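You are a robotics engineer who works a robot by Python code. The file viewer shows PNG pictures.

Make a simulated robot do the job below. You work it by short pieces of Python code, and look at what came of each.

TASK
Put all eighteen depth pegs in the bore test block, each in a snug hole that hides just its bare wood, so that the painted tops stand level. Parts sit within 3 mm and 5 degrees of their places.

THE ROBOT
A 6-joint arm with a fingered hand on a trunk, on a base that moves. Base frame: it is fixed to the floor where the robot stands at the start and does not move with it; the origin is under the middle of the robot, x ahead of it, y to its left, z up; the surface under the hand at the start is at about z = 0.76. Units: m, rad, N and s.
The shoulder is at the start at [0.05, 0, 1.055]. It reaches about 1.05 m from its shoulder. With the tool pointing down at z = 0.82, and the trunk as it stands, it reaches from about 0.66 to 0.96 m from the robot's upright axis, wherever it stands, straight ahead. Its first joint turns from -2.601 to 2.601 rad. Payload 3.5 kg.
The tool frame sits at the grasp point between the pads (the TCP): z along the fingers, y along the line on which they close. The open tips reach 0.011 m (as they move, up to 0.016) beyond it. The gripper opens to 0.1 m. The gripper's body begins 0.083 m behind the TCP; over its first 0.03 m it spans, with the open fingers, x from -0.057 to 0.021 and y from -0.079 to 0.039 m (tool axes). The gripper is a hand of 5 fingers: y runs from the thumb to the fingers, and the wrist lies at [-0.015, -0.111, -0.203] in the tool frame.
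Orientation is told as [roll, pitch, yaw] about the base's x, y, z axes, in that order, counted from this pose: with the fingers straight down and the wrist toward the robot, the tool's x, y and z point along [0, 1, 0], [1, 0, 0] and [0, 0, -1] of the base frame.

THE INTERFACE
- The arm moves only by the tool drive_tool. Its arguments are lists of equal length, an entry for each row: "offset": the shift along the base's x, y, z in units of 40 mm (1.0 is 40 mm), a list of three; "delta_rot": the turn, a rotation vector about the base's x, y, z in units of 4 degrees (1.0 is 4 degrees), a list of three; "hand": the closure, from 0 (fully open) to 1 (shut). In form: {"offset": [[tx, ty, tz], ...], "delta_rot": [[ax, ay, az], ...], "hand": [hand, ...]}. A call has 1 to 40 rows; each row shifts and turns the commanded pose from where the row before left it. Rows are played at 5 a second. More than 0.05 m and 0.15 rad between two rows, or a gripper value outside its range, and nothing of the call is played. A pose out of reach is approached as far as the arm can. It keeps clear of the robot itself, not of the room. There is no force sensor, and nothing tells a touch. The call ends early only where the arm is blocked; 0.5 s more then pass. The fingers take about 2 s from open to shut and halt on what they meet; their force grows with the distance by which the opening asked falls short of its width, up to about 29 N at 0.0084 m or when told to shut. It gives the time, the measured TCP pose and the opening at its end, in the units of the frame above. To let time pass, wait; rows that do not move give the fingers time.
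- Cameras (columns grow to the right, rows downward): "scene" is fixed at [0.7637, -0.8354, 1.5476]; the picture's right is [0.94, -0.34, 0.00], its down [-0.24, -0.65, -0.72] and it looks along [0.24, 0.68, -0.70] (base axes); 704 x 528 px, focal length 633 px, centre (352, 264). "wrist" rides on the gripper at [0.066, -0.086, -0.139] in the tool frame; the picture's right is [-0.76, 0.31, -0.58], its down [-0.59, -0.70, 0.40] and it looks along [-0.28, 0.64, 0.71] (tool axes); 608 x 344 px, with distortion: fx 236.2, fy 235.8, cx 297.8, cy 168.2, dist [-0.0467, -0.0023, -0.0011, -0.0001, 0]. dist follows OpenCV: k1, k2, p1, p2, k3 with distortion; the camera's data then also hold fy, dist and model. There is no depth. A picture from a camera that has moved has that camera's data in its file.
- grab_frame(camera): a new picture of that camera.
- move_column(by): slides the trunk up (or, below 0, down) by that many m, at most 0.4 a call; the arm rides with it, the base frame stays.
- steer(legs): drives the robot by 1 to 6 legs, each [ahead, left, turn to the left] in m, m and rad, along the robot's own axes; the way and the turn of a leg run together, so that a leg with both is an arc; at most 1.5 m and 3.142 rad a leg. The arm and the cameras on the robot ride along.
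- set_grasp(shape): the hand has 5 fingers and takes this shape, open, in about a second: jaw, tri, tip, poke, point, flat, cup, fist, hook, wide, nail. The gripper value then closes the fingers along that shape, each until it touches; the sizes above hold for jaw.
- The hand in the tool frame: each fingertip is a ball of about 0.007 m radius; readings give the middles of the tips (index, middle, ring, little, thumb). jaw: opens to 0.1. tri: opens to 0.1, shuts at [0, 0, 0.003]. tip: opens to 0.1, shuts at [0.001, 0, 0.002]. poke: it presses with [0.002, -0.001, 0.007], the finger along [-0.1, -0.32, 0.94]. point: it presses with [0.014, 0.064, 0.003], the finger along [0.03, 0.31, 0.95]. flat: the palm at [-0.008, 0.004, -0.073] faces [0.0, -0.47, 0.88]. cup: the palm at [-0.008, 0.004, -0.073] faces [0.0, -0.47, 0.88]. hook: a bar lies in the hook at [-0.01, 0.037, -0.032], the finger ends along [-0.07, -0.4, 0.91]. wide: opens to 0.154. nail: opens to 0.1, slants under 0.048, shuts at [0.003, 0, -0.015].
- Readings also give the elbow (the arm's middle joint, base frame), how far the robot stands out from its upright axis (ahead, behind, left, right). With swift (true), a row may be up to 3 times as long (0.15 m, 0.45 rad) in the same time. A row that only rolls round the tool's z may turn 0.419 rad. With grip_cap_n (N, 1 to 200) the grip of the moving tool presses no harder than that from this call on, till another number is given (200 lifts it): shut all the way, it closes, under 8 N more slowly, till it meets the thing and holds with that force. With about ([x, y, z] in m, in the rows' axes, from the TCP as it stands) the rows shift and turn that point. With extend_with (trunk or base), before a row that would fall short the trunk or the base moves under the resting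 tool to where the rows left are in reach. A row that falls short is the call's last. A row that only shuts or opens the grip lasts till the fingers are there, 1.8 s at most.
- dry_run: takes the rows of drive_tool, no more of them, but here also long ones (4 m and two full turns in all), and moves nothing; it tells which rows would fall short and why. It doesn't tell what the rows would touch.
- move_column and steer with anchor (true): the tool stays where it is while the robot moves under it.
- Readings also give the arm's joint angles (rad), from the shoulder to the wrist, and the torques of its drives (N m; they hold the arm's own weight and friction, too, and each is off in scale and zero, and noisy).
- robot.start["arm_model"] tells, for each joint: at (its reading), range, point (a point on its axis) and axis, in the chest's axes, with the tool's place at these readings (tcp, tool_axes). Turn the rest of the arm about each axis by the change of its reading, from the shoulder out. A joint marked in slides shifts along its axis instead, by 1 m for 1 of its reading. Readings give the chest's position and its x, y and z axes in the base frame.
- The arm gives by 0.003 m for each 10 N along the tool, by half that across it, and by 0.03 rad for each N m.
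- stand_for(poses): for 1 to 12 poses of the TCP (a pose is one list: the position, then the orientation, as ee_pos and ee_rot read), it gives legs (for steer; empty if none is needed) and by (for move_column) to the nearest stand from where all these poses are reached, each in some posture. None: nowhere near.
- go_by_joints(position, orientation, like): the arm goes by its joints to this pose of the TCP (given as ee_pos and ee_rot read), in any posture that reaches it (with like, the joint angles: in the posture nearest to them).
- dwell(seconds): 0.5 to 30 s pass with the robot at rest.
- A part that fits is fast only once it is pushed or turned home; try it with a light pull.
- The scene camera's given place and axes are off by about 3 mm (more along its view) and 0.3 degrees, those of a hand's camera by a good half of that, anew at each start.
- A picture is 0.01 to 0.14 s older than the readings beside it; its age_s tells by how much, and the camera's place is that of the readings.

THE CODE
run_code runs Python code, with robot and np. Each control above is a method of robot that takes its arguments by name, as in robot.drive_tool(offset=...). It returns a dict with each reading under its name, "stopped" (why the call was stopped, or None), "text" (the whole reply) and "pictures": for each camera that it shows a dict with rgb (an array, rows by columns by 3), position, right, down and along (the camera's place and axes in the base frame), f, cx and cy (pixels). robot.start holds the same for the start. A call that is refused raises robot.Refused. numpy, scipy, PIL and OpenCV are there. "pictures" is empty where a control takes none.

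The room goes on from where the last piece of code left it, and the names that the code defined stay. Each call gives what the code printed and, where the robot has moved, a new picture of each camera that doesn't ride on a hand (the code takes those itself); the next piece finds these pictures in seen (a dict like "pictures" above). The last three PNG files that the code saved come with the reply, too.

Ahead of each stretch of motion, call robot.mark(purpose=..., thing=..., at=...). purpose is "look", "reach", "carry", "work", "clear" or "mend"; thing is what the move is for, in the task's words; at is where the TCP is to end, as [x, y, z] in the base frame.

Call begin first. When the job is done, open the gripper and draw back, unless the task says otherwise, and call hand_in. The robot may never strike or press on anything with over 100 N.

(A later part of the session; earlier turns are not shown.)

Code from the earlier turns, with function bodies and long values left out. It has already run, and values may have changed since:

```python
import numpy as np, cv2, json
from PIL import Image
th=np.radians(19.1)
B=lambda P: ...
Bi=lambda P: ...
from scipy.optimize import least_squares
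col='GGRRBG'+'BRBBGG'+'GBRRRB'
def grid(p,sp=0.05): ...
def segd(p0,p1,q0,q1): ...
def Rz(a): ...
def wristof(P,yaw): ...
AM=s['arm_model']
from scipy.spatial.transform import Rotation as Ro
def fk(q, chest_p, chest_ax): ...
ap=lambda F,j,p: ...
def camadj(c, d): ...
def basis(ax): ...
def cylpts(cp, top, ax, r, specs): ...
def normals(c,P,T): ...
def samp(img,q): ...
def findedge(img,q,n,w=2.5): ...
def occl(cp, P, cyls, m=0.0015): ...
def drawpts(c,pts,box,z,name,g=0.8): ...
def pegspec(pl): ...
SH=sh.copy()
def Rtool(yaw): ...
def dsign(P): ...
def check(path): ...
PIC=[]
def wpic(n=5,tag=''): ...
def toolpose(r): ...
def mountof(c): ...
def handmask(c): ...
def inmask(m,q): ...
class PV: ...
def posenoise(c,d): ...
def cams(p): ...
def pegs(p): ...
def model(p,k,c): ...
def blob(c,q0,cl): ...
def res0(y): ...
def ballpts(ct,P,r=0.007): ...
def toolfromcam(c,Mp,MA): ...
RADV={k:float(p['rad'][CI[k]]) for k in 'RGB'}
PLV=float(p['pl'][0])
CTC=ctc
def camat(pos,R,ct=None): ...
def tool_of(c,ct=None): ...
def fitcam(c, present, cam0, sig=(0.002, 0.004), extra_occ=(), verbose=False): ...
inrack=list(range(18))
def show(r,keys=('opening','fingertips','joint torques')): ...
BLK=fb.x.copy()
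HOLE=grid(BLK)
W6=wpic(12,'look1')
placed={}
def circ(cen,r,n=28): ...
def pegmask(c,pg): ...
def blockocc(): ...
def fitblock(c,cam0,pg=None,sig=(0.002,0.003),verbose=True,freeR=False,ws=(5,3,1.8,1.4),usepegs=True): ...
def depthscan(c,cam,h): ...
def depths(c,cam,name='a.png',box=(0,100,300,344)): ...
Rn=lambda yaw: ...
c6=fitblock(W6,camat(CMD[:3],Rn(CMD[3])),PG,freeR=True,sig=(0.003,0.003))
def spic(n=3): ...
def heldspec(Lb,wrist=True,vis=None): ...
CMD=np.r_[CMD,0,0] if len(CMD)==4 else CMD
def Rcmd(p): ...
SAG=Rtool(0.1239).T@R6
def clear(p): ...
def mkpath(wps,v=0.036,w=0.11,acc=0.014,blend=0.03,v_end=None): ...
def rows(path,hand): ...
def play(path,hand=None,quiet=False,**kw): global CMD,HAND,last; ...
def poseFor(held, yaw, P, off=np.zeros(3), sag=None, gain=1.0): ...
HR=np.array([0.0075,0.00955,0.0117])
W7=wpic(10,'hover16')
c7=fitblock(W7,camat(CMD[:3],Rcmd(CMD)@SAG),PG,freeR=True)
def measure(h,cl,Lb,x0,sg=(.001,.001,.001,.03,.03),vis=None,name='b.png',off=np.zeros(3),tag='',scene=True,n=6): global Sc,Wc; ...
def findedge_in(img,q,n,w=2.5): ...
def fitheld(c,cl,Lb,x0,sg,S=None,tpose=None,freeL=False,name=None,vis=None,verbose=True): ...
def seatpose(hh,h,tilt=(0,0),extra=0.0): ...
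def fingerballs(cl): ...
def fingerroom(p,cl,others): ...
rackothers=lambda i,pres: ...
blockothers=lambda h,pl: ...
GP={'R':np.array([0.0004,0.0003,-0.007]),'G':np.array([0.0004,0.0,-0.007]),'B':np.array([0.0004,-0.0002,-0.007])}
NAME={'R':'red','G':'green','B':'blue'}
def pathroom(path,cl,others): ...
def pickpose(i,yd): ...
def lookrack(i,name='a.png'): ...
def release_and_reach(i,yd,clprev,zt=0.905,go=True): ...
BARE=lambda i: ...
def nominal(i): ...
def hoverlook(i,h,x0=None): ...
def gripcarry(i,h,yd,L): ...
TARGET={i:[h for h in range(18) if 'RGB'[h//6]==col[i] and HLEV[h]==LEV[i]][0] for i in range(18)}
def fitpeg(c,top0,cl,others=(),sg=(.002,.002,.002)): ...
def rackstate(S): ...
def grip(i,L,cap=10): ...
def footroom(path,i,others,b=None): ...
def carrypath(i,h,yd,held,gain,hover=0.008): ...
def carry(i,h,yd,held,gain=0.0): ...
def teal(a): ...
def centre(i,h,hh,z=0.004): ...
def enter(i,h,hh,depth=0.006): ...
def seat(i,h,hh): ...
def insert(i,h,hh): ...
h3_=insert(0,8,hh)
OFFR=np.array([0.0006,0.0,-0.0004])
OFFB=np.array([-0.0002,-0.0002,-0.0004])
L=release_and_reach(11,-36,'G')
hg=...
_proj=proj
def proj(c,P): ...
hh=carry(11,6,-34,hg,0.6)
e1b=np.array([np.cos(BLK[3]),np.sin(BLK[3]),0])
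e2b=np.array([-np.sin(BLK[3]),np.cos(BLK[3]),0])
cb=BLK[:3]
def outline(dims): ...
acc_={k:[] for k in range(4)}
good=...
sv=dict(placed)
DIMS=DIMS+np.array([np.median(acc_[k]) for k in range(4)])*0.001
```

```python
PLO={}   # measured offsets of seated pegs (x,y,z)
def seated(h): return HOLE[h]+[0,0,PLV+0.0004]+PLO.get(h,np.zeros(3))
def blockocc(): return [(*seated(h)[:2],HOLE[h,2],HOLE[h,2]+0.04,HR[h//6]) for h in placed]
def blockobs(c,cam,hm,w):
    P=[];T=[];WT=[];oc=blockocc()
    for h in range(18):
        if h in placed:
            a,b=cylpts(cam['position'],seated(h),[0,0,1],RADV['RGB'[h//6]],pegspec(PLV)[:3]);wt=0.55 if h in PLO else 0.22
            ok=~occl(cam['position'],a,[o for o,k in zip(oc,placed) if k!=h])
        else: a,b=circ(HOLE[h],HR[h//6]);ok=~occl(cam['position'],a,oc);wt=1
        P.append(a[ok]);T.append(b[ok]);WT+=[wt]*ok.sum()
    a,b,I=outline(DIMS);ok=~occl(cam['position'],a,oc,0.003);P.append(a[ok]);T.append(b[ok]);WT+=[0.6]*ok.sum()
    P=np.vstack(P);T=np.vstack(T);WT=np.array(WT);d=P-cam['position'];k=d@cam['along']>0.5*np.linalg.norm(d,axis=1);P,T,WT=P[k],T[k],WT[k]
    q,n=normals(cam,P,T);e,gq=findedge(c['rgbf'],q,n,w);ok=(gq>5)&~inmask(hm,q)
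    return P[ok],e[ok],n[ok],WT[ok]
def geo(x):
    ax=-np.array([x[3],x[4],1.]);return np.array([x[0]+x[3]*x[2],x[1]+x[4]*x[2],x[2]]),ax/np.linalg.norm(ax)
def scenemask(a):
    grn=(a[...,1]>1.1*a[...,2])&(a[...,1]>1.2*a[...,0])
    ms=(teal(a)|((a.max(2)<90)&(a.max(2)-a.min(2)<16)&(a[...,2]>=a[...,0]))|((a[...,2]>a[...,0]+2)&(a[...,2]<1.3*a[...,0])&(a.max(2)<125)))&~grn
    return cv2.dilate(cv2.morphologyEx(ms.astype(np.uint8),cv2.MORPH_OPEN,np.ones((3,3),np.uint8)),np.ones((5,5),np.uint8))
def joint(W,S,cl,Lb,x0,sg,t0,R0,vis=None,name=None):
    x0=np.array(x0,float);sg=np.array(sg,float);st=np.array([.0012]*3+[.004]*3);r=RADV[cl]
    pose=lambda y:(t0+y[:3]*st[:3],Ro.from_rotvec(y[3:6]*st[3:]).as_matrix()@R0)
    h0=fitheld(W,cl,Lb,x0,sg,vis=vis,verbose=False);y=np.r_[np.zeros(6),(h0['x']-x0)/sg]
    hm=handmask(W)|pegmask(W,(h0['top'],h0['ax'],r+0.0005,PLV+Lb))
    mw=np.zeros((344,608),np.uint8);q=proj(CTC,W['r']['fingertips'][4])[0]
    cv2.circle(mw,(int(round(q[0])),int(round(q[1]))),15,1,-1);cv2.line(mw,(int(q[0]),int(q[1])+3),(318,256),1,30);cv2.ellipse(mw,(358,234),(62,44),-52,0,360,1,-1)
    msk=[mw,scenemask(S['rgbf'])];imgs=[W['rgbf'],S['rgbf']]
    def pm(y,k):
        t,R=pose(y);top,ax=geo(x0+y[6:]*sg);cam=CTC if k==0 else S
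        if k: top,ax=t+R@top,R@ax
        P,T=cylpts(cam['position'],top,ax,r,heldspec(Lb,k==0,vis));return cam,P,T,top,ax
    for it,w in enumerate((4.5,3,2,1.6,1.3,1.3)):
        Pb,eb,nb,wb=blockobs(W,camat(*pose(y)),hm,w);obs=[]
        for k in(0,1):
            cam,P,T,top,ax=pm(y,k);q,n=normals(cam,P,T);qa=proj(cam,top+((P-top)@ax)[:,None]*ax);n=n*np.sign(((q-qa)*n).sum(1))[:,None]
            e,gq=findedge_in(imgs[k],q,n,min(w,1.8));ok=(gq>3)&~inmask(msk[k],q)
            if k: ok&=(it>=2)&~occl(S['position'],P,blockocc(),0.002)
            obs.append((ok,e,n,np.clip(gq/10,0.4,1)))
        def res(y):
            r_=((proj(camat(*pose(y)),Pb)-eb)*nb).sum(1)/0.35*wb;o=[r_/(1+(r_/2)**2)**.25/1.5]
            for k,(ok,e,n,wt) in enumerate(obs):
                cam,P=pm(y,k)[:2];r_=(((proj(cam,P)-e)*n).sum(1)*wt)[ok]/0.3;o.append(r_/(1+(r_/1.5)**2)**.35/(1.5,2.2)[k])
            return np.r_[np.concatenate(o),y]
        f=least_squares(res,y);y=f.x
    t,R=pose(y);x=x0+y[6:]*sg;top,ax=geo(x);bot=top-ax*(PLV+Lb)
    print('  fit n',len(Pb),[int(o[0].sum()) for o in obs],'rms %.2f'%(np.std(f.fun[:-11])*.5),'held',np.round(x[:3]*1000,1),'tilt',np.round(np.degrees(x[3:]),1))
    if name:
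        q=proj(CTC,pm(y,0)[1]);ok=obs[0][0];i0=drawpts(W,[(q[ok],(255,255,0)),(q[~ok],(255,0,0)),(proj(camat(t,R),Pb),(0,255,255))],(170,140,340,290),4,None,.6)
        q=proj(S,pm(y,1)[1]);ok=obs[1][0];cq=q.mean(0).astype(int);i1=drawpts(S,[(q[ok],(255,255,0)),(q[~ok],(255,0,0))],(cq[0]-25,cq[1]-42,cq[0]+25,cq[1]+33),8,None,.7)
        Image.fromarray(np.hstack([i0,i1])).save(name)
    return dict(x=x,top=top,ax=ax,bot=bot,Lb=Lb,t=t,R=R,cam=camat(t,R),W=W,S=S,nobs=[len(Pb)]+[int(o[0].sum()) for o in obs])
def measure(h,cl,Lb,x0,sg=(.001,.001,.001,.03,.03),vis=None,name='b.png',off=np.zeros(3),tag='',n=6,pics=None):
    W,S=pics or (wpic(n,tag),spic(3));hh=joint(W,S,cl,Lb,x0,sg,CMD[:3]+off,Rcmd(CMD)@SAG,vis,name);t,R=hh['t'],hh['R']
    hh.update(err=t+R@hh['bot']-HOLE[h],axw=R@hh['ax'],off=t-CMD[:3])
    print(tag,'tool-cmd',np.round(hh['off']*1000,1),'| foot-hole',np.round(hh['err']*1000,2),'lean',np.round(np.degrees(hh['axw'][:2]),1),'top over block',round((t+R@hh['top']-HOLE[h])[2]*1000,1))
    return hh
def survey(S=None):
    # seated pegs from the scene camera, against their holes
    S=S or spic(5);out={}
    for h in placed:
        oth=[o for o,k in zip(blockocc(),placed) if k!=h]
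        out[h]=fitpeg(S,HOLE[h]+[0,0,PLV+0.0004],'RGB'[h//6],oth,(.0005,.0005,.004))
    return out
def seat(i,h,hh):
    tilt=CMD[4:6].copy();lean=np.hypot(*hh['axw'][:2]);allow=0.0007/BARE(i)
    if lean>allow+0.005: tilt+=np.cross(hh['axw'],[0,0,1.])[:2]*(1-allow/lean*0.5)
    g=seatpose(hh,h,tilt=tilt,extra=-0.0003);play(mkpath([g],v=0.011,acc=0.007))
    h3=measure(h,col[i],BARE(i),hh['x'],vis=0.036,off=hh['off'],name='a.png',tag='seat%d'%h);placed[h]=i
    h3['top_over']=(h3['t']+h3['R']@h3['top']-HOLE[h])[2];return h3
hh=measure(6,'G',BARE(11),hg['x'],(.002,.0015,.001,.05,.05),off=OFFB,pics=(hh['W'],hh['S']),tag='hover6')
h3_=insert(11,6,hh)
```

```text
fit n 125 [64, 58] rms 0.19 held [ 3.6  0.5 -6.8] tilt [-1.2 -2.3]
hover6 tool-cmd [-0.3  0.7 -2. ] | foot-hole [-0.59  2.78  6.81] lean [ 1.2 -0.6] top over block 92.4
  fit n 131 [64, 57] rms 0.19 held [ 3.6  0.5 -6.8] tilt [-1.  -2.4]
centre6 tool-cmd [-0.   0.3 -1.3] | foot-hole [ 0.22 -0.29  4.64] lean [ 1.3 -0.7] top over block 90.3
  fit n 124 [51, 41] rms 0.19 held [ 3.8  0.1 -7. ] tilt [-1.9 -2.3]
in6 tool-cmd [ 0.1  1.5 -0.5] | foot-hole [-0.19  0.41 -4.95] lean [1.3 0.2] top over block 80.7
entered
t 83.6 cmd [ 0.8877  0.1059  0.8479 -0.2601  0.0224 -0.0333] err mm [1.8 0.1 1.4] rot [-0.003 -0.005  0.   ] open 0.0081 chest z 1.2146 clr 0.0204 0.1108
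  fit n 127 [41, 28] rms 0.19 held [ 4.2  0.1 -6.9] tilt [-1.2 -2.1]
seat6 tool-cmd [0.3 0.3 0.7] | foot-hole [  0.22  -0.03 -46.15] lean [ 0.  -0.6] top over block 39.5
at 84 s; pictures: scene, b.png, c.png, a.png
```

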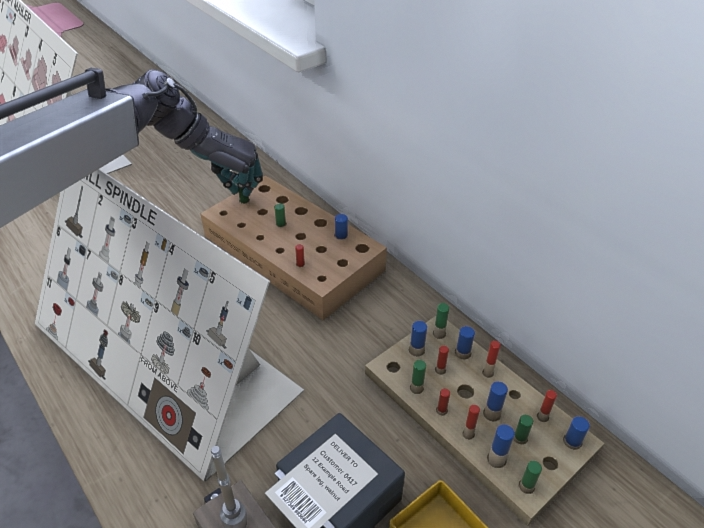

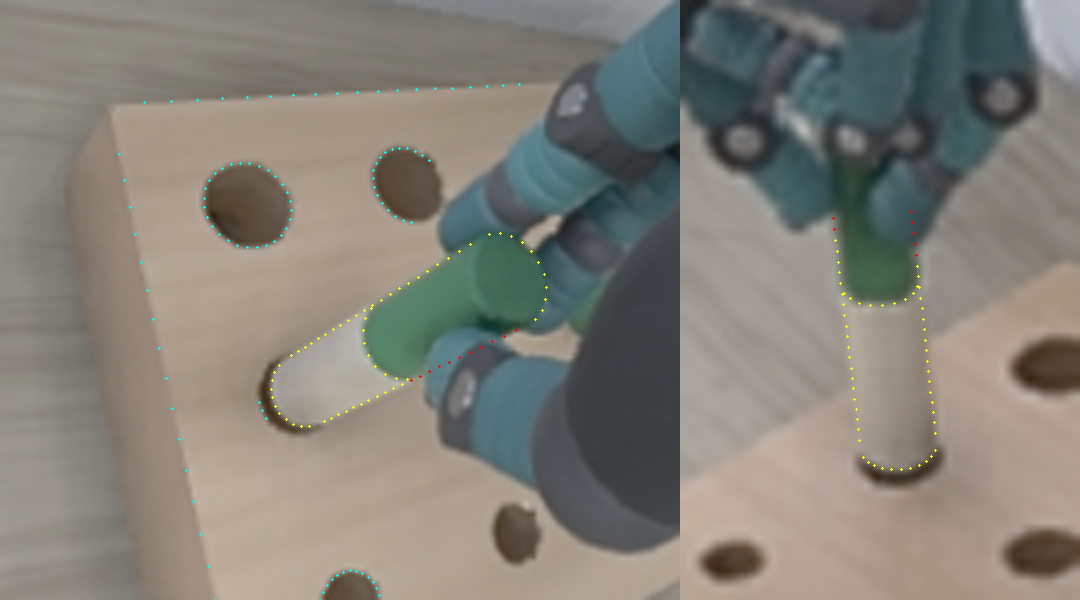

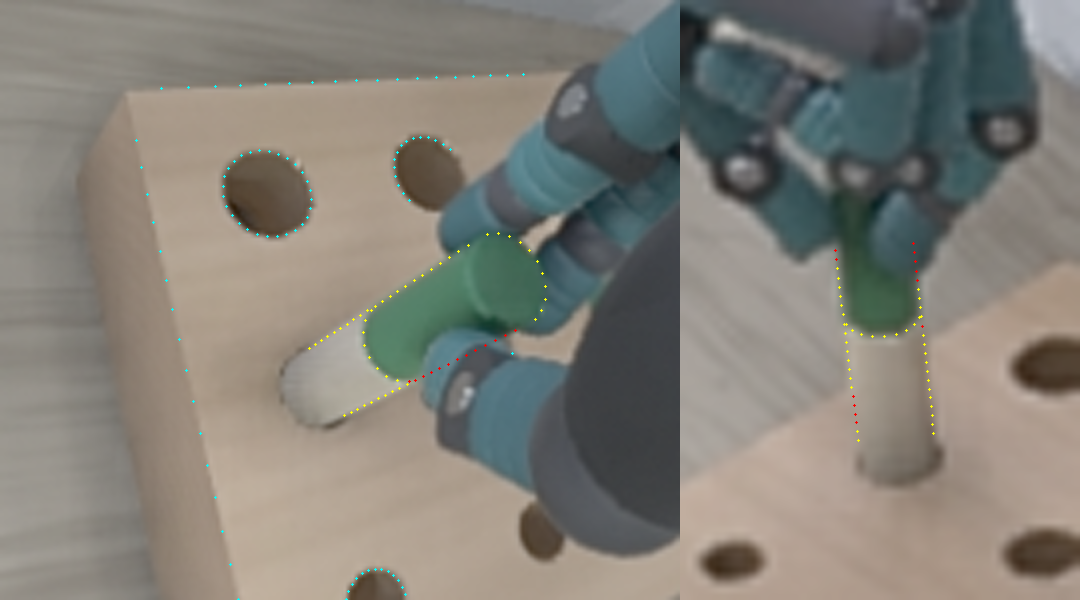

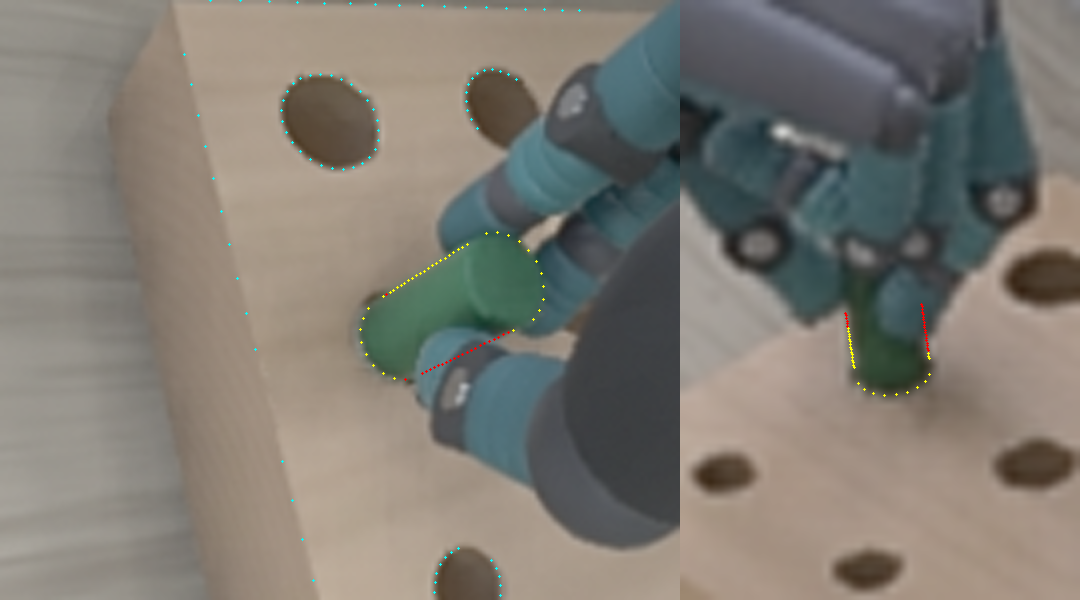

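```python
GP['G']=np.array([0.0018,0.0,-0.007]);GP['B']=np.array([0.0015,-0.0002,-0.007]);GP['R']=np.array([0.001,0.0012,-0.007])
def offr(i):   # tool-minus-command seen so far, growing toward the rack's right end
    k=i%6;return np.array([0.0006+0.0003*k,0.0001*k,-0.0003-0.0001*k])
def seatroom(i,h,yd,tilt=(0,0)):
    p_=np.r_[HOLE[h,:2],HOLE[h,2]+0.0315,th+np.radians(yd),tilt[0],tilt[1]];c_=clear(p_);c_['f']=fingerroom(p_,col[i],blockothers(h,placed));return c_
def carry(i,h,yd,held,gain=0.0):
    while gain>0:
        g=poseFor(held,th+np.radians(yd),HOLE[h],OFFB,gain=gain);c_=seatroom(i,h,yd,g[4:6])
        if c_['arm']>0.016 and c_['r']<0.805 and c_['wall']>0.012: break
        gain=max(gain-0.15,0)
    path,g=carrypath(i,h,yd,held,gain)
    robot.mark(purpose='carry',thing='%s depth peg'%NAME[col[i]],at=[float(x) for x in g[:3]-[0,0,BARE(i)+0.008]])
    play(path,quiet=True);print('carried: t',last['time'],'opening',last['opening'],'gain',gain)
    assert last['opening']>0.003,'empty hand'
    inrack.remove(i)
    return hoverlook(i,h,held['x'])
def seat(i,h,hh):
    tilt=CMD[4:6].copy();lean=np.hypot(*hh['axw'][:2]);allow=0.0007/BARE(i);dt=np.zeros(2)
    if lean>allow+0.005: dt=np.cross(hh['axw'],[0,0,1.])[:2]*(1-allow/lean*0.5)
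    for k in(1,.6,.3,0):
        g=seatpose(hh,h,tilt=tilt+k*dt,extra=-0.0003);c_=clear(g)
        if c_['arm']>0.015 and c_['r']<0.806 and c_['wall']>0.010: break
    play(mkpath([g],v=0.011,acc=0.007))
    h3=measure(h,col[i],BARE(i),hh['x'],vis=0.036,off=hh['off'],name='a.png',tag='seat%d'%h);placed[h]=i
    h3['top_over']=(h3['t']+h3['R']@h3['top']-HOLE[h])[2];return h3
def cycle(i,ypick,yplace,gain=0.6):
    global OFFR,L,hg,hh,h3_
    h=TARGET[i];assert h not in placed and h3_['top_over']<0.0415
    print('peg',i,col[i],'bare',BARE(i),'-> hole',h,{k:round(float(v),4) for k,v in seatroom(i,h,yplace).items()})
    OFFR=offr(i);prev=col[list(placed.values())[-1]]
    L=release_and_reach(i,ypick,prev)
    assert np.abs(L['pt']-GP[col[i]]).max()<0.0035
    hg=grip(i,L,cap=8);assert last['opening']>0.004 and np.abs(hg['x'][3:]).max()<0.1 and abs(hg['x'][0])<0.0055
    hh=carry(i,h,yplace,hg,gain)
    assert hh['nobs'][1]>45 and 0.004<hh['err'][2]<0.012
    h3_=insert(i,h,hh)
cycle(4,-30,-24)
```

```text
peg 4 B bare 0.041 -> hole 13 {'r': 0.7957, 'arm': 0.0327, 'hand': 0.1515, 'wall': 0.05, 'f': 0.0156}
{'n': 25, 'r': np.float64(0.7728), 'arm': 0.0204, 'hand': 0.0614, 'wall': 0.1116} finger room 0.0028
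t 91.1 cmd [ 1.0896 -0.5013  0.8422 -0.1902  0.      0.    ] err mm [2.3 1.3 0.3] rot [ 0.002  0.002 -0.008] open 0.0285 chest z 1.2146 clr 0.0204 0.1116
code10:27: RuntimeWarning: invalid value encountered in divide
  q=proj(c,P);t=proj(c,P+T*1e-4)-q;t/=np.linalg.norm(t,axis=1)[:,None];return q,np.stack([t[:,1],-t[:,0]],1)
fit 323 0.249 [ 1.2 -1.4  0.4 -5.3 -3.6  6.7]
tool-cmd [ 2.4  0.3 -0.5] rot [ 0.006   0.0032 -0.0064] peg in tool [ 1.5 -0.8 -6.8]
gripped: t 92.8 opening 0.0161 [[0.0095, 0.0158, 0.0038], [-0.0082, 0.014, 0.0041], [-0.0244, -0.0185, -0.047], [-0.0311, -0.0176, -0.0567], [0.0002, -0.016, 0.003]]
held xy,ztop [ 1.8 -0.7 -7.1] tilt deg [-0.19 -1.22] bare 41.0 bottom [ 1.6 -2.2 72.5] n [46] rms 0.25
carry foot z 0.858 {'n': 25, 'r': np.float64(0.7853), 'arm': 0.0691, 'hand': 0.0925, 'wall': 0.0496} foot room 0.0138
carried: t 99.0 opening 0.0163 gain 0.6
  fit n 226 [62, 56] rms 0.22 held [ 2.5 -0.1 -7.7] tilt [-0.9 -2.1]
hover13 tool-cmd [-0.1  1.3 -1.9] | foot-hole [-0.6   1.77  7.15] lean [1.3 0.3] top over block 86.8
  fit n 230 [60, 53] rms 0.22 held [ 2.  -0.9 -7.7] tilt [-1.1 -1.7]
centre13 tool-cmd [ 0.7  1.2 -1.5] | foot-hole [ 0.37 -1.38  4.43] lean [1.1 1. ] top over block 84.1
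  fit n 229 [48, 44] rms 0.22 held [ 2.1 -0.8 -7.4] tilt [-0.6 -2.1]
in13 tool-cmd [ 0.8  0.7 -1. ] | foot-hole [-0.1   0.31 -5.79] lean [1.3 0.5] top over block 73.8
entered
t 102.5 cmd [ 0.9566  0.0879  0.8481 -0.0855  0.0075 -0.0224] err mm [3.7 1.1 1.3] rot [ 0.003 -0.006 -0.   ] open 0.0156 chest z 1.2146 clr 0.03 0.0496
  fit n 184 [43, 26] rms 0.22 held [ 2.3 -0.7 -7.8] tilt [-0.8 -2.3]
seat13 tool-cmd [1.3 0.8 0.1] | foot-hole [ -0.12   0.3  -39.86] lean [ 0.6 -0. ] top over block 39.8
at 103 s; pictures: scene, b.png, c.png, a.png
```

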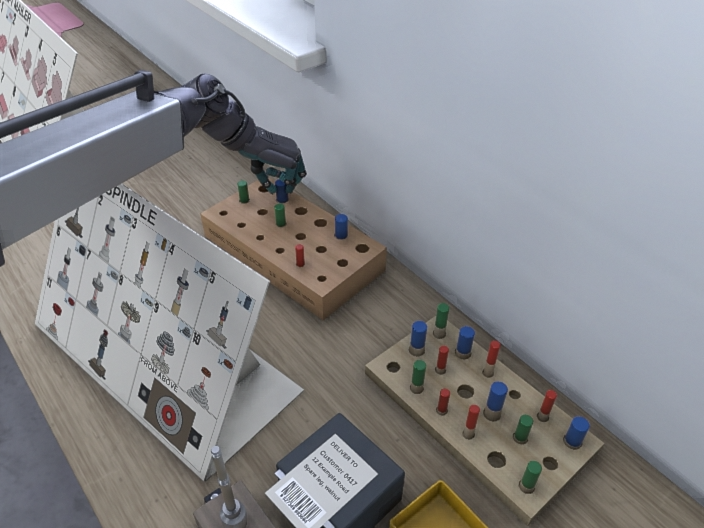

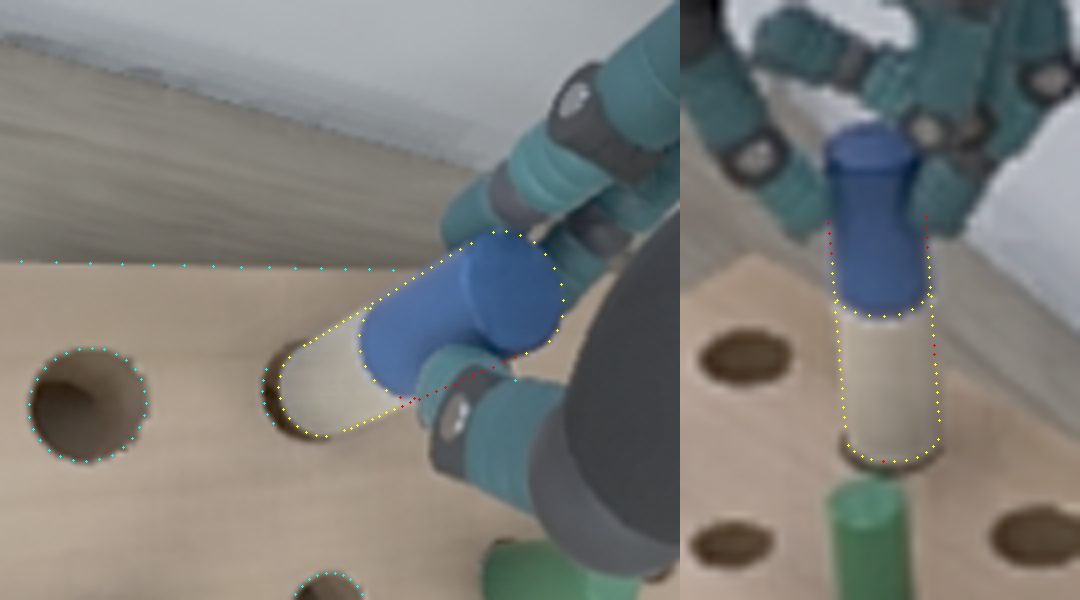

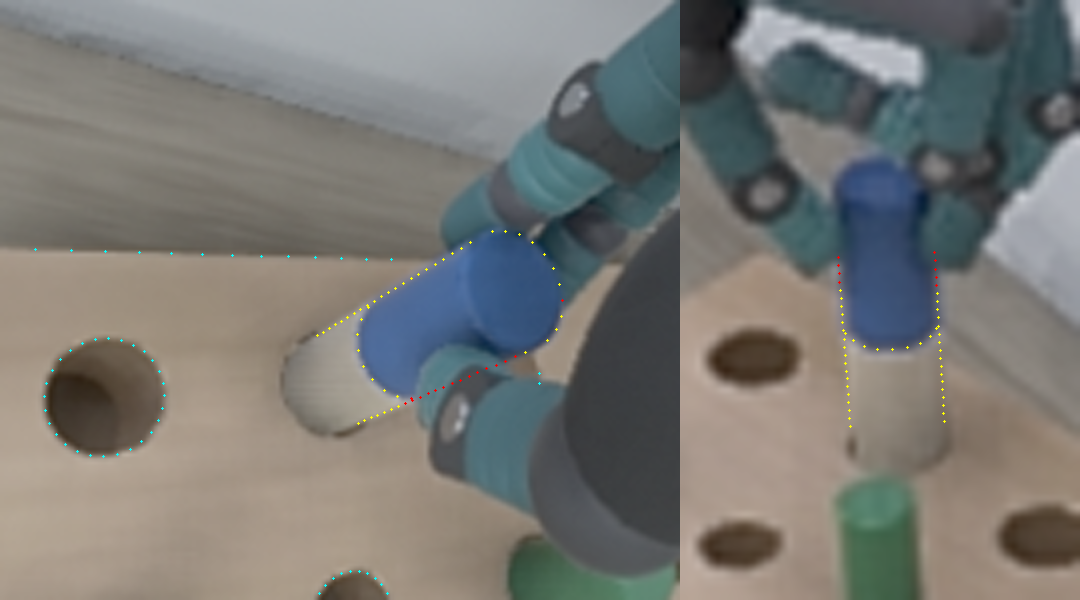

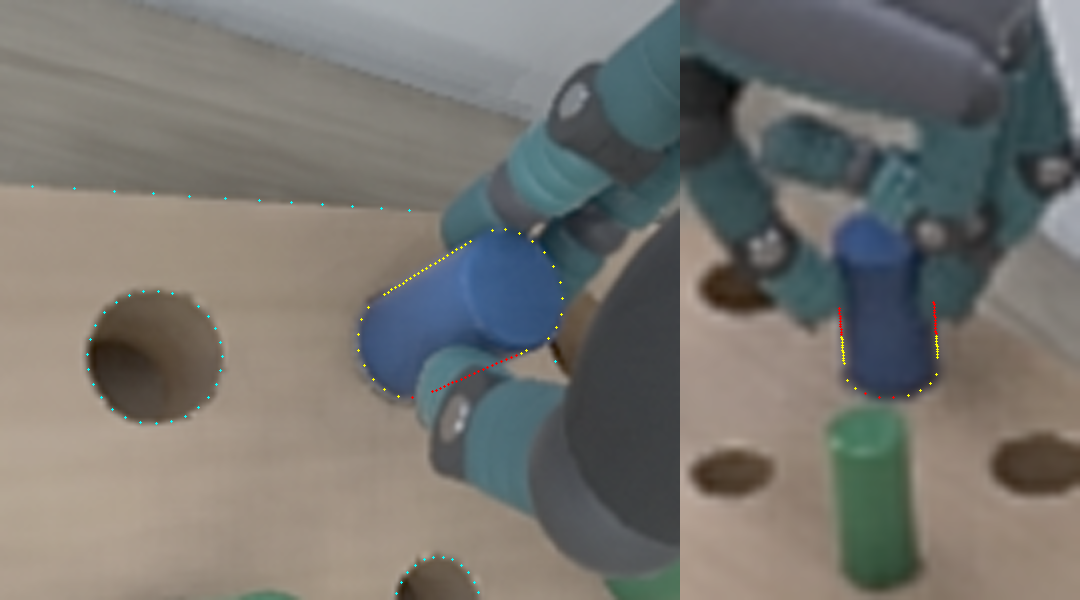

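```python
import warnings;warnings.filterwarnings('ignore')
def offr(i):
    k=i%6;return np.array([0.0011+0.0003*k,0.0001*k,-0.0003-0.0001*k])
OFFB=np.array([0.0,0.0007,-0.0012])
print({h:np.round(v*1000,1).tolist() for h,v in survey().items()})
for yd in(-50,-55,-60,-65): print(yd,{k:round(float(v),4) for k,v in seatroom(14,0,yd).items()})
cycle(14,-40,-58)
```

```text
{16: [0.6, -0.3, 0.3], 4: [0.4, -0.1, 0.2], 8: [-0.0, -0.0, 0.3], 6: [0.4, -0.1, 0.8], 13: [0.1, 0.0, -0.3]}
-50 {'r': 0.7691, 'arm': 0.0198, 'hand': 0.0885, 'wall': 0.1606, 'f': 0.0168}
-55 {'r': 0.7786, 'arm': 0.0213, 'hand': 0.0972, 'wall': 0.1612, 'f': 0.019}
-60 {'r': 0.7881, 'arm': 0.0232, 'hand': 0.1063, 'wall': 0.1518, 'f': 0.0209}
-65 {'r': 0.7977, 'arm': 0.0247, 'hand': 0.1157, 'wall': 0.1425, 'f': 0.0225}
peg 14 R bare 0.041 -> hole 0 {'r': 0.7843, 'arm': 0.0223, 'hand': 0.1026, 'wall': 0.1556, 'f': 0.0202}
{'n': 21, 'r': np.float64(0.7899), 'arm': 0.03, 'hand': 0.1324, 'wall': 0.0247} finger room 0.0024
t 109.2 cmd [ 1.1451 -0.3706  0.842  -0.3648  0.      0.    ] err mm [1.7 1.3 0.8] rot [-0.005 -0.005 -0.   ] open 0.0222 chest z 1.2164 clr 0.03 0.0247
fit 169 0.318 [-0.6  0.1 -1.   1.8  3.3 -2.8]
tool-cmd [1.4 0.6 0.3] rot [-0.0043 -0.0011  0.0017] peg in tool [ 0.7  1.7 -6.2]
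gripped: t 111.1 opening 0.0084 [[0.0083, 0.0146, 0.0033], [-0.0096, 0.01, 0.0036], [-0.022, -0.0195, -0.0487], [-0.0312, -0.0181, -0.0581], [0.001, -0.0091, 0.002]]
held xy,ztop [ 2.   2.3 -7.1] tilt deg [-0.45 -2.04] bare 41.0 bottom [ 1.4 -0.3 72.5] n [46] rms 0.19
carry foot z 0.87 {'n': 24, 'r': np.float64(0.7727), 'arm': 0.0381, 'hand': 0.1155, 'wall': 0.0247} foot room 0.0141
carried: t 117.0 opening 0.0083 gain 0.6
  fit n 360 [64, 52] rms 0.19 held [ 1.8  2.9 -6.3] tilt [ 0.4 -3.1]
hover0 tool-cmd [ 0.5 -0.6 -0.5] | foot-hole [0.5  0.2  8.01] lean [ 0.9 -1.9] top over block 87.6
  fit n 338 [52, 45] rms 0.19 held [ 2.1  3.5 -6.3] tilt [ 0.5 -3.9]
in0 tool-cmd [ 1.3 -0.7 -1. ] | foot-hole [ 0.63  0.52 -6.44] lean [ 1.5 -2.5] top over block 73.1
entered
t 119.8 cmd [ 0.8397  0.0885  0.849  -0.6789 -0.0418 -0.0382] err mm [ 2.  -0.3  0.8] rot [ 0.004 -0.001  0.003] open 0.007 chest z 1.2145 clr 0.0188 0.1605
  fit n 321 [41, 32] rms 0.19 held [ 2.2  3.6 -6.6] tilt [ 1.7 -3.2]
seat0 tool-cmd [ 0.4 -1.  -0.6] | foot-hole [  0.71   0.92 -40.55] lean [-1.2 -1. ] top over block 39.1
at 120 s; pictures: scene, b.png, c.png, a.png
```

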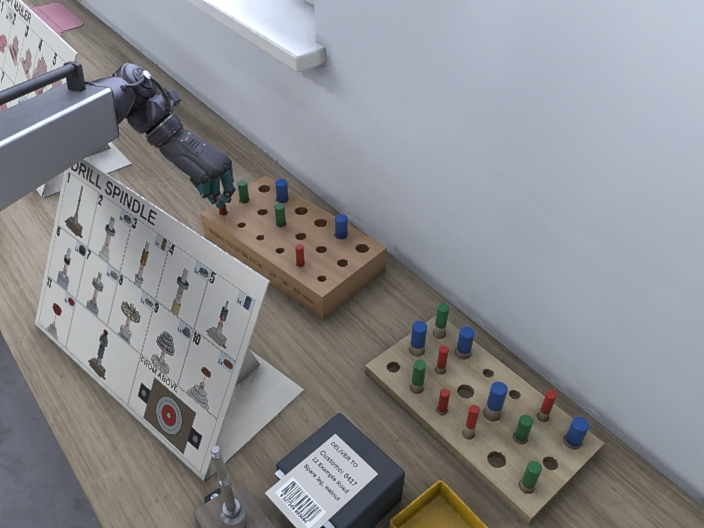

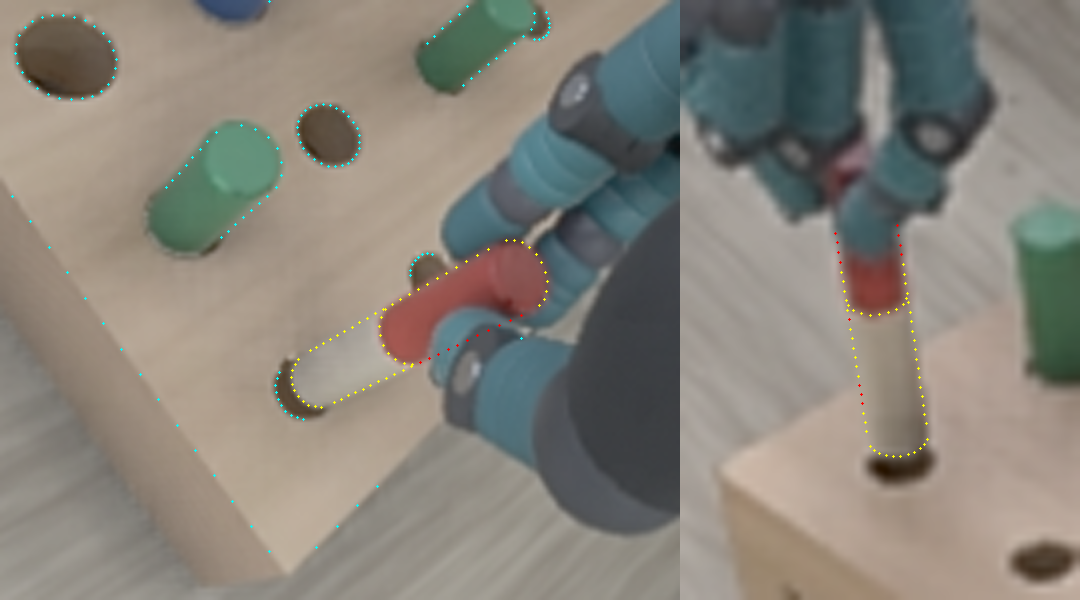

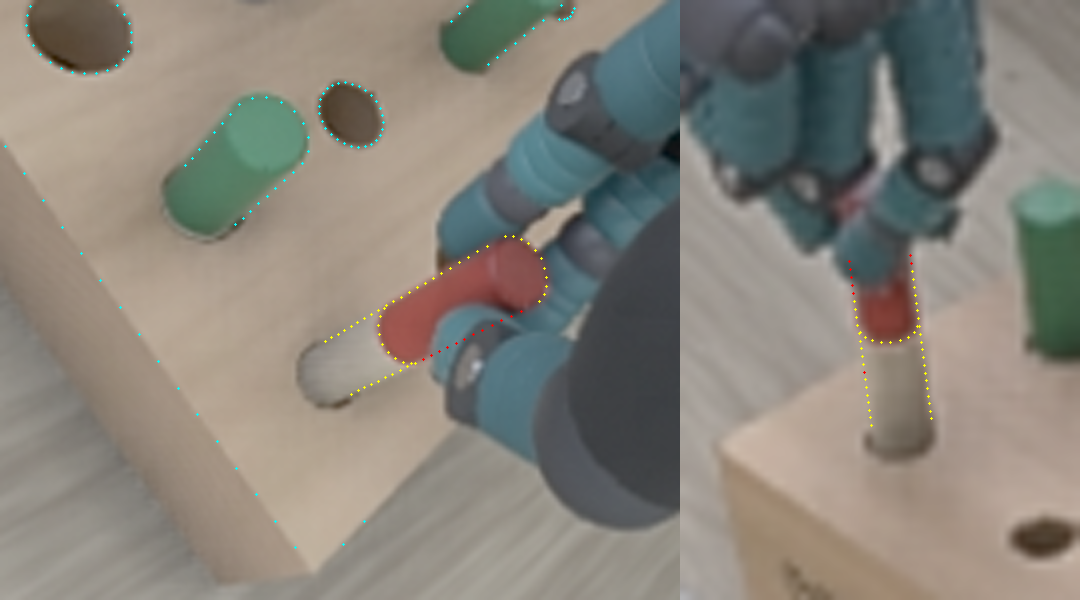

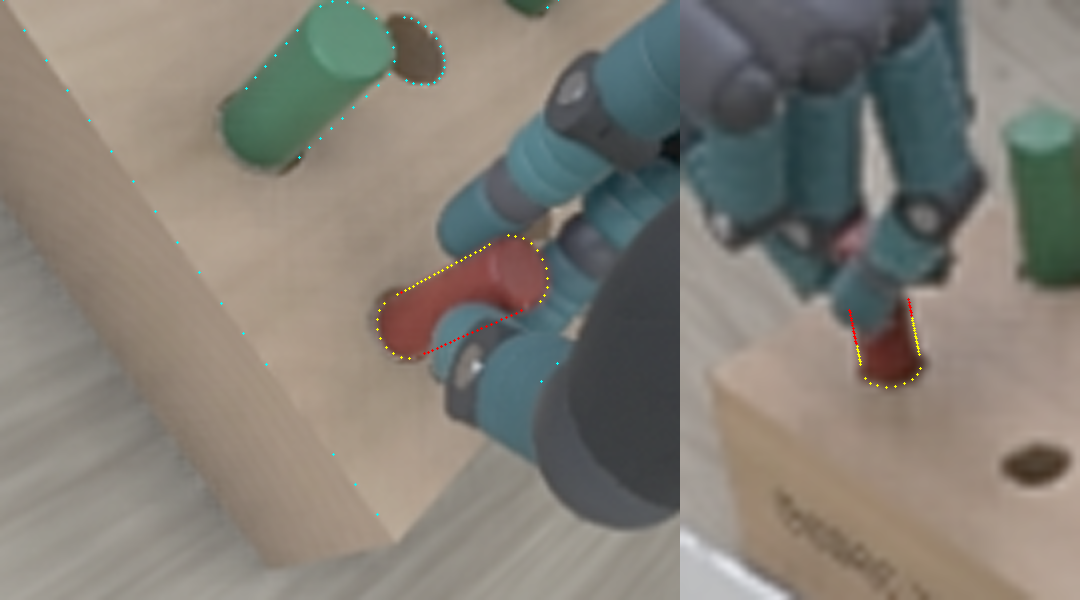

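```python
for yd in(-24,-20,-16,-12,25,35,45,54): print(yd,{k:round(float(v),4) for k,v in seatroom(9,12,yd).items()})
for yd in(-40,-30,30,40,47):
    p_=pickpose(9,yd);print(yd,{k:round(float(v),4) for k,v in clear(p_).items()},round(fingerroom(p_,'B',rackothers(9,inrack)),4))
print(last['fingertips'],last['joint angles'],last['chest position'],last['robot x, y, heading'])
F=fk(last['joint angles'],last['chest position'],last['chest axes']);print(ap(F,1,AM['point'][1]),SH,clear(CMD)['r'],0.6262+last['joint angles'][3]-0.14608)
```

```text
-24 {'r': 0.8134, 'arm': 0.0325, 'hand': 0.153, 'wall': 0.0581, 'f': 0.0087}
-20 {'r': 0.8078, 'arm': 0.032, 'hand': 0.1497, 'wall': 0.0577, 'f': 0.0064}
-16 {'r': 0.8027, 'arm': 0.0316, 'hand': 0.1469, 'wall': 0.0574, 'f': 0.0042}
-12 {'r': 0.7981, 'arm': 0.0312, 'hand': 0.1446, 'wall': 0.0574, 'f': 0.0022}
25 {'r': 0.7811, 'arm': 0.0325, 'hand': 0.1485, 'wall': 0.0553, 'f': -0.0002}
35 {'r': 0.7853, 'arm': 0.0343, 'hand': 0.1572, 'wall': 0.0496, 'f': 0.0045}
45 {'r': 0.7931, 'arm': 0.0362, 'hand': 0.1599, 'wall': 0.0452, 'f': 0.0101}
54 {'r': 0.8029, 'arm': 0.0383, 'hand': 0.1602, 'wall': 0.0423, 'f': 0.0136}
-40 {'r': 0.7133, 'arm': 0.0756, 'hand': 0.1369, 'wall': 0.072} 0.0148
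-30 {'r': 0.709, 'arm': 0.0901, 'hand': 0.1452, 'wall': 0.0705} 0.0092
30 {'r': 0.7575, 'arm': 0.1654, 'hand': 0.1862, 'wall': 0.0627} 0.0089
40 {'r': 0.7748, 'arm': 0.1716, 'hand': 0.2018, 'wall': 0.0575} 0.0146
47 {'r': 0.7877, 'arm': 0.1745, 'hand': 0.2139, 'wall': 0.0546} 0.0187
[[0.0089, 0.0138, 0.0034], [-0.0096, 0.0079, 0.003], [-0.023, -0.02, -0.0549], [-0.0321, -0.0176, -0.0614], [0.0009, -0.0086, 0.0014]] [-0.674, 1.356, 0.0, 0.307, -0.696, -1.48, 1.785] [0.2737, -0.5065, 1.2145] [0.2754, -0.5066, 0.327]
[ 0.3218 -0.4901  1.2148] [ 0.3223 -0.4917  1.2151] 0.7862739770625026 0.78712
at 120 s; pictures: none, as the robot has not moved
```

```python
GP['R']=np.array([0.0,0.0016,-0.007])
cycle(9,-38,-16)
print({h:np.round(v*1000,1).tolist() for h,v in survey(h3_['S']).items()})
```

```text
peg 9 B bare 0.035 -> hole 12 {'r': 0.8027, 'arm': 0.0316, 'hand': 0.1469, 'wall': 0.0574, 'f': 0.0042}
{'n': 24, 'r': np.float64(0.7863), 'arm': 0.0188, 'hand': 0.085, 'wall': 0.0719} finger room 0.0027
t 126.9 cmd [ 1.1176 -0.4365  0.8361 -0.3299  0.      0.    ] err mm [ 2.2 -0.5 -0.3] rot [ 0.004 -0.    -0.003] open 0.0308 chest z 1.215 clr 0.0188 0.0719
fit 172 0.342 [ 2.  -0.6 -0.2 -0.1 -5.1  3. ]
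tool-cmd [ 2.4 -0.2  0.4] rot [ 0.0059  0.0004 -0.0002] peg in tool [ 1.9 -0.8 -6. ]
gripped: t 128.6 opening 0.0163 [[0.0088, 0.0163, 0.0038], [-0.0084, 0.0118, 0.0028], [-0.0231, -0.0185, -0.0474], [-0.0324, -0.0179, -0.0573], [0.0, -0.0156, 0.0032]]
held xy,ztop [ 4.1 -0.8 -6.6] tilt deg [-2.16 -1.56] bare 35.0 bottom [ 1.6 -2.6 67. ] n [46] rms 0.24
carry foot z 0.874 {'n': 26, 'r': np.float64(0.7882), 'arm': 0.0637, 'hand': 0.1199, 'wall': 0.0576} foot room 0.0149
carried: t 134.8 opening 0.0152 gain 0.6
  fit n 206 [63, 55] rms 0.22 held [ 4.6 -1.3 -6.8] tilt [-1.5 -2.6]
hover12 tool-cmd [ 0.9  0.7 -1. ] | foot-hole [-0.68  1.22  8.43] lean [1.3 0.3] top over block 82.1
  fit n 167 [50, 42] rms 0.20 held [ 4.6 -1.4 -7. ] tilt [-1.2 -3.1]
in12 tool-cmd [ 1.8  0.5 -1.4] | foot-hole [ 0.08  0.03 -6.12] lean [1.9 0. ] top over block 67.5
entered
t 137.5 cmd [ 0.9329  0.1299  0.8488  0.0541  0.024  -0.0331] err mm [2.2 0.2 0.7] rot [-0.    -0.001  0.   ] open 0.0154 chest z 1.2152 clr 0.0273 0.0574
  fit n 101 [43, 27] rms 0.20 held [ 4.7 -1.4 -7.3] tilt [-0.9 -3.2]
seat12 tool-cmd [ 1.8  0.7 -0.7] | foot-hole [ -0.88   0.65 -34.27] lean [ 0.8 -0.3] top over block 39.4
{16: [0.6, -0.3, 0.3], 4: [0.4, -0.1, 0.2], 8: [-0.0, -0.1, 0.4], 6: [0.4, -0.1, 0.6], 13: [0.5, -0.1, 0.4], 0: [0.7, -0.1, 0.5], 12: [-0.2, 0.1, 0.3]}
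at 138 s; pictures: scene, b.png, c.png, a.png
```

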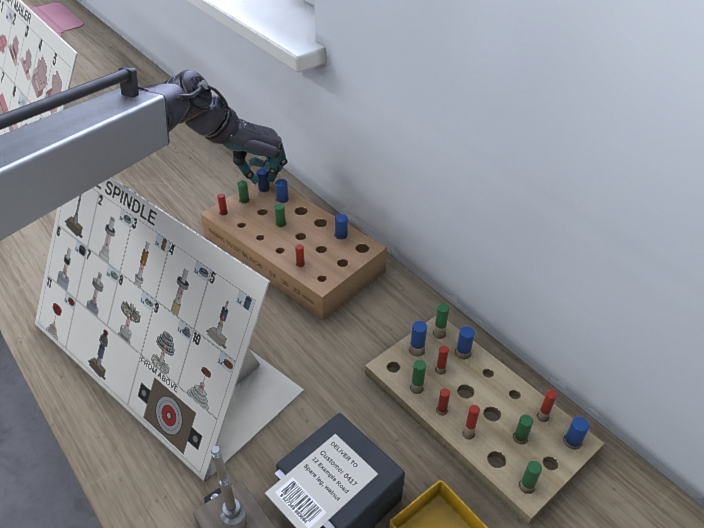

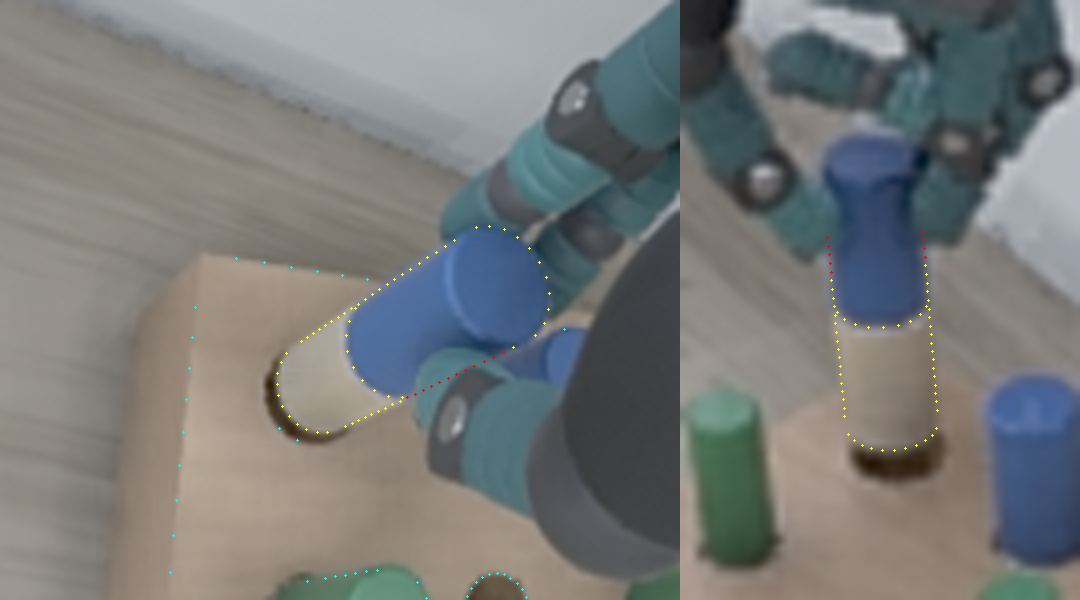

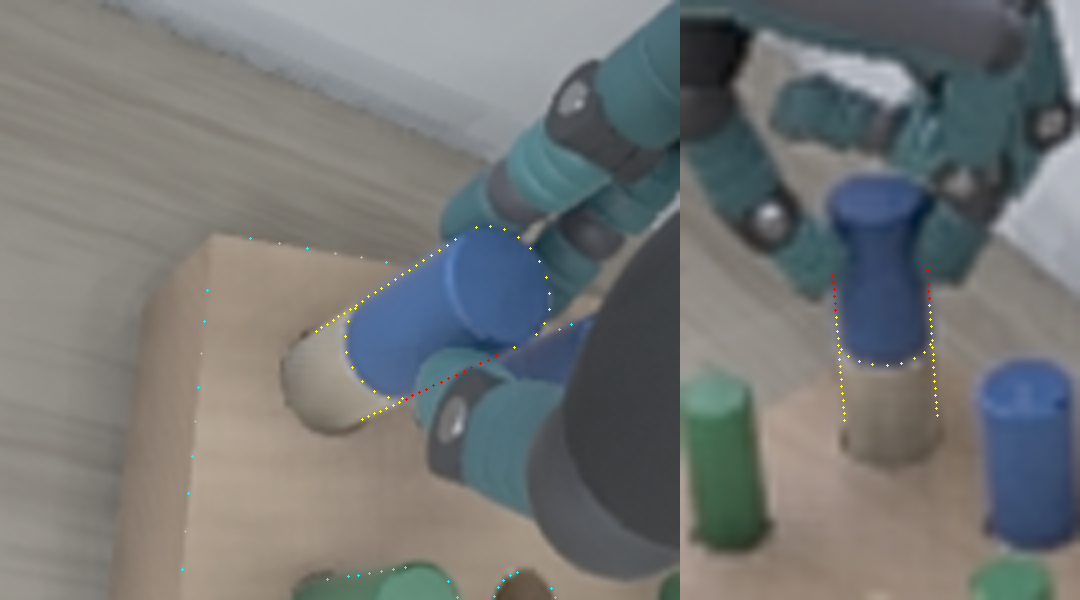

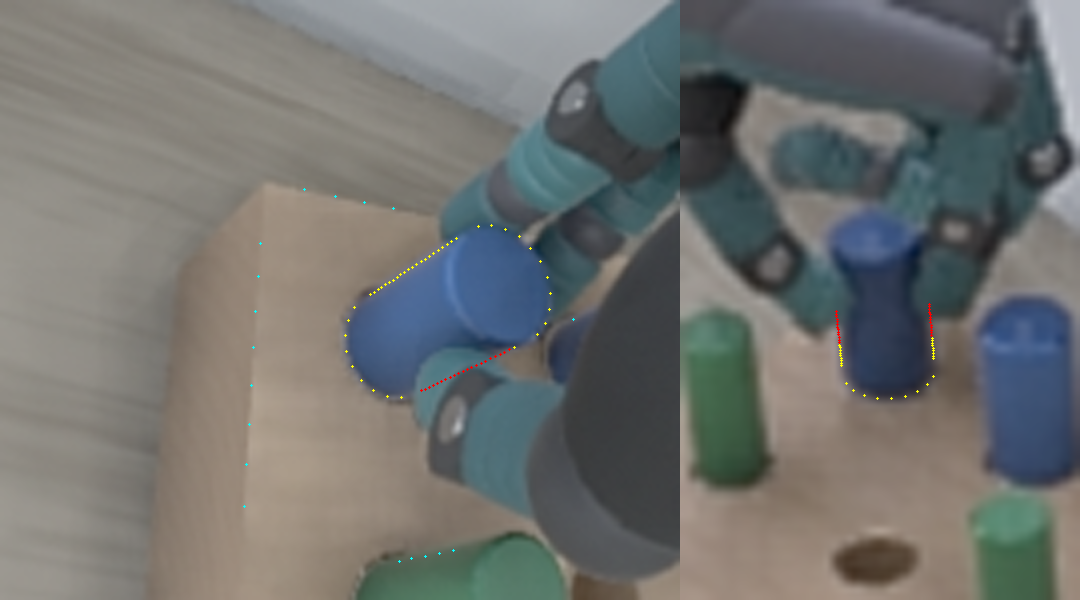

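```python
GP['B']=np.array([0.0009,-0.0004,-0.007]);GP['G']=np.array([0.0012,0.0,-0.007])
def offr(i):
    k=i%6;return np.array([0.0014+0.0003*k,0.0,-0.0001])
OFFB=np.array([0.0006,0.0004,-0.001])
cycle(12,-45,-36)
```

```text
peg 12 G bare 0.035 -> hole 10 {'r': 0.727, 'arm': 0.0266, 'hand': 0.1105, 'wall': 0.0763, 'f': 0.0083}
{'n': 21, 'r': np.float64(0.7918), 'arm': 0.0208, 'hand': 0.1235, 'wall': 0.0285} finger room 0.0035
t 143.8 cmd [ 1.11   -0.2778  0.8356 -0.452   0.      0.    ] err mm [3.8 0.8 0.9] rot [-0.001 -0.003  0.005] open 0.0238 chest z 1.2141 clr 0.0208 0.0285
fit 109 0.222 [ 0.1 -0.7  0.9  2.7 -2.  -0.5]
tool-cmd [ 2.9 -0.1 -0.4] rot [ 0.0014 -0.0015  0.0027] peg in tool [ 0.6 -1.4 -7.3]
gripped: t 145.7 opening 0.0129 [[0.0076, 0.0127, 0.003], [-0.0089, 0.0121, 0.0039], [-0.0227, -0.0182, -0.0472], [-0.0325, -0.0176, -0.0554], [0.0011, -0.0152, 0.0026]]
held xy,ztop [-1.4 -1.3 -7. ] tilt deg [ 2.24 -0.3 ] bare 35.0 bottom [ 1.2 -1.6 66.6] n [42] rms 0.23
carry foot z 0.898 {'n': 17, 'r': np.float64(0.7451), 'arm': 0.0206, 'hand': 0.1222, 'wall': 0.0298} foot room 0.0267
carried: t 149.4 opening 0.0099 gain 0.6
  fit n 283 [58, 58] rms 0.21 held [-1.1 -0.7 -6.8] tilt [ 2.3 -1.5]
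hover10 tool-cmd [ 2.5 -0.4 -1.5] | foot-hole [ 1.1  -0.11  7.34] lean [ 0.9 -1.3] top over block 81.0
  fit n 263 [46, 46] rms 0.20 held [-1.3 -0.9 -7.3] tilt [ 2.  -0.9]
in10 tool-cmd [ 1.7  0.5 -0.9] | foot-hole [-0.53  0.16 -4.97] lean [ 0.4 -0.9] top over block 68.7
entered
t 152.0 cmd [ 0.9836 -0.0644  0.8481 -0.295  -0.0213  0.0082] err mm [3.3 2.1 0.5] rot [-0.004 -0.007 -0.001] open 0.0107 chest z 1.2148 clr 0.028 0.0756
  fit n 228 [40, 41] rms 0.21 held [-1.7 -0.6 -6.6] tilt [ 0.5 -1. ]
seat10 tool-cmd [2.  1.6 0.3] | foot-hole [ -0.49   0.08 -34.72] lean [1.  0.5] top over block 38.9
at 152 s; pictures: scene, b.png, c.png, a.png
```

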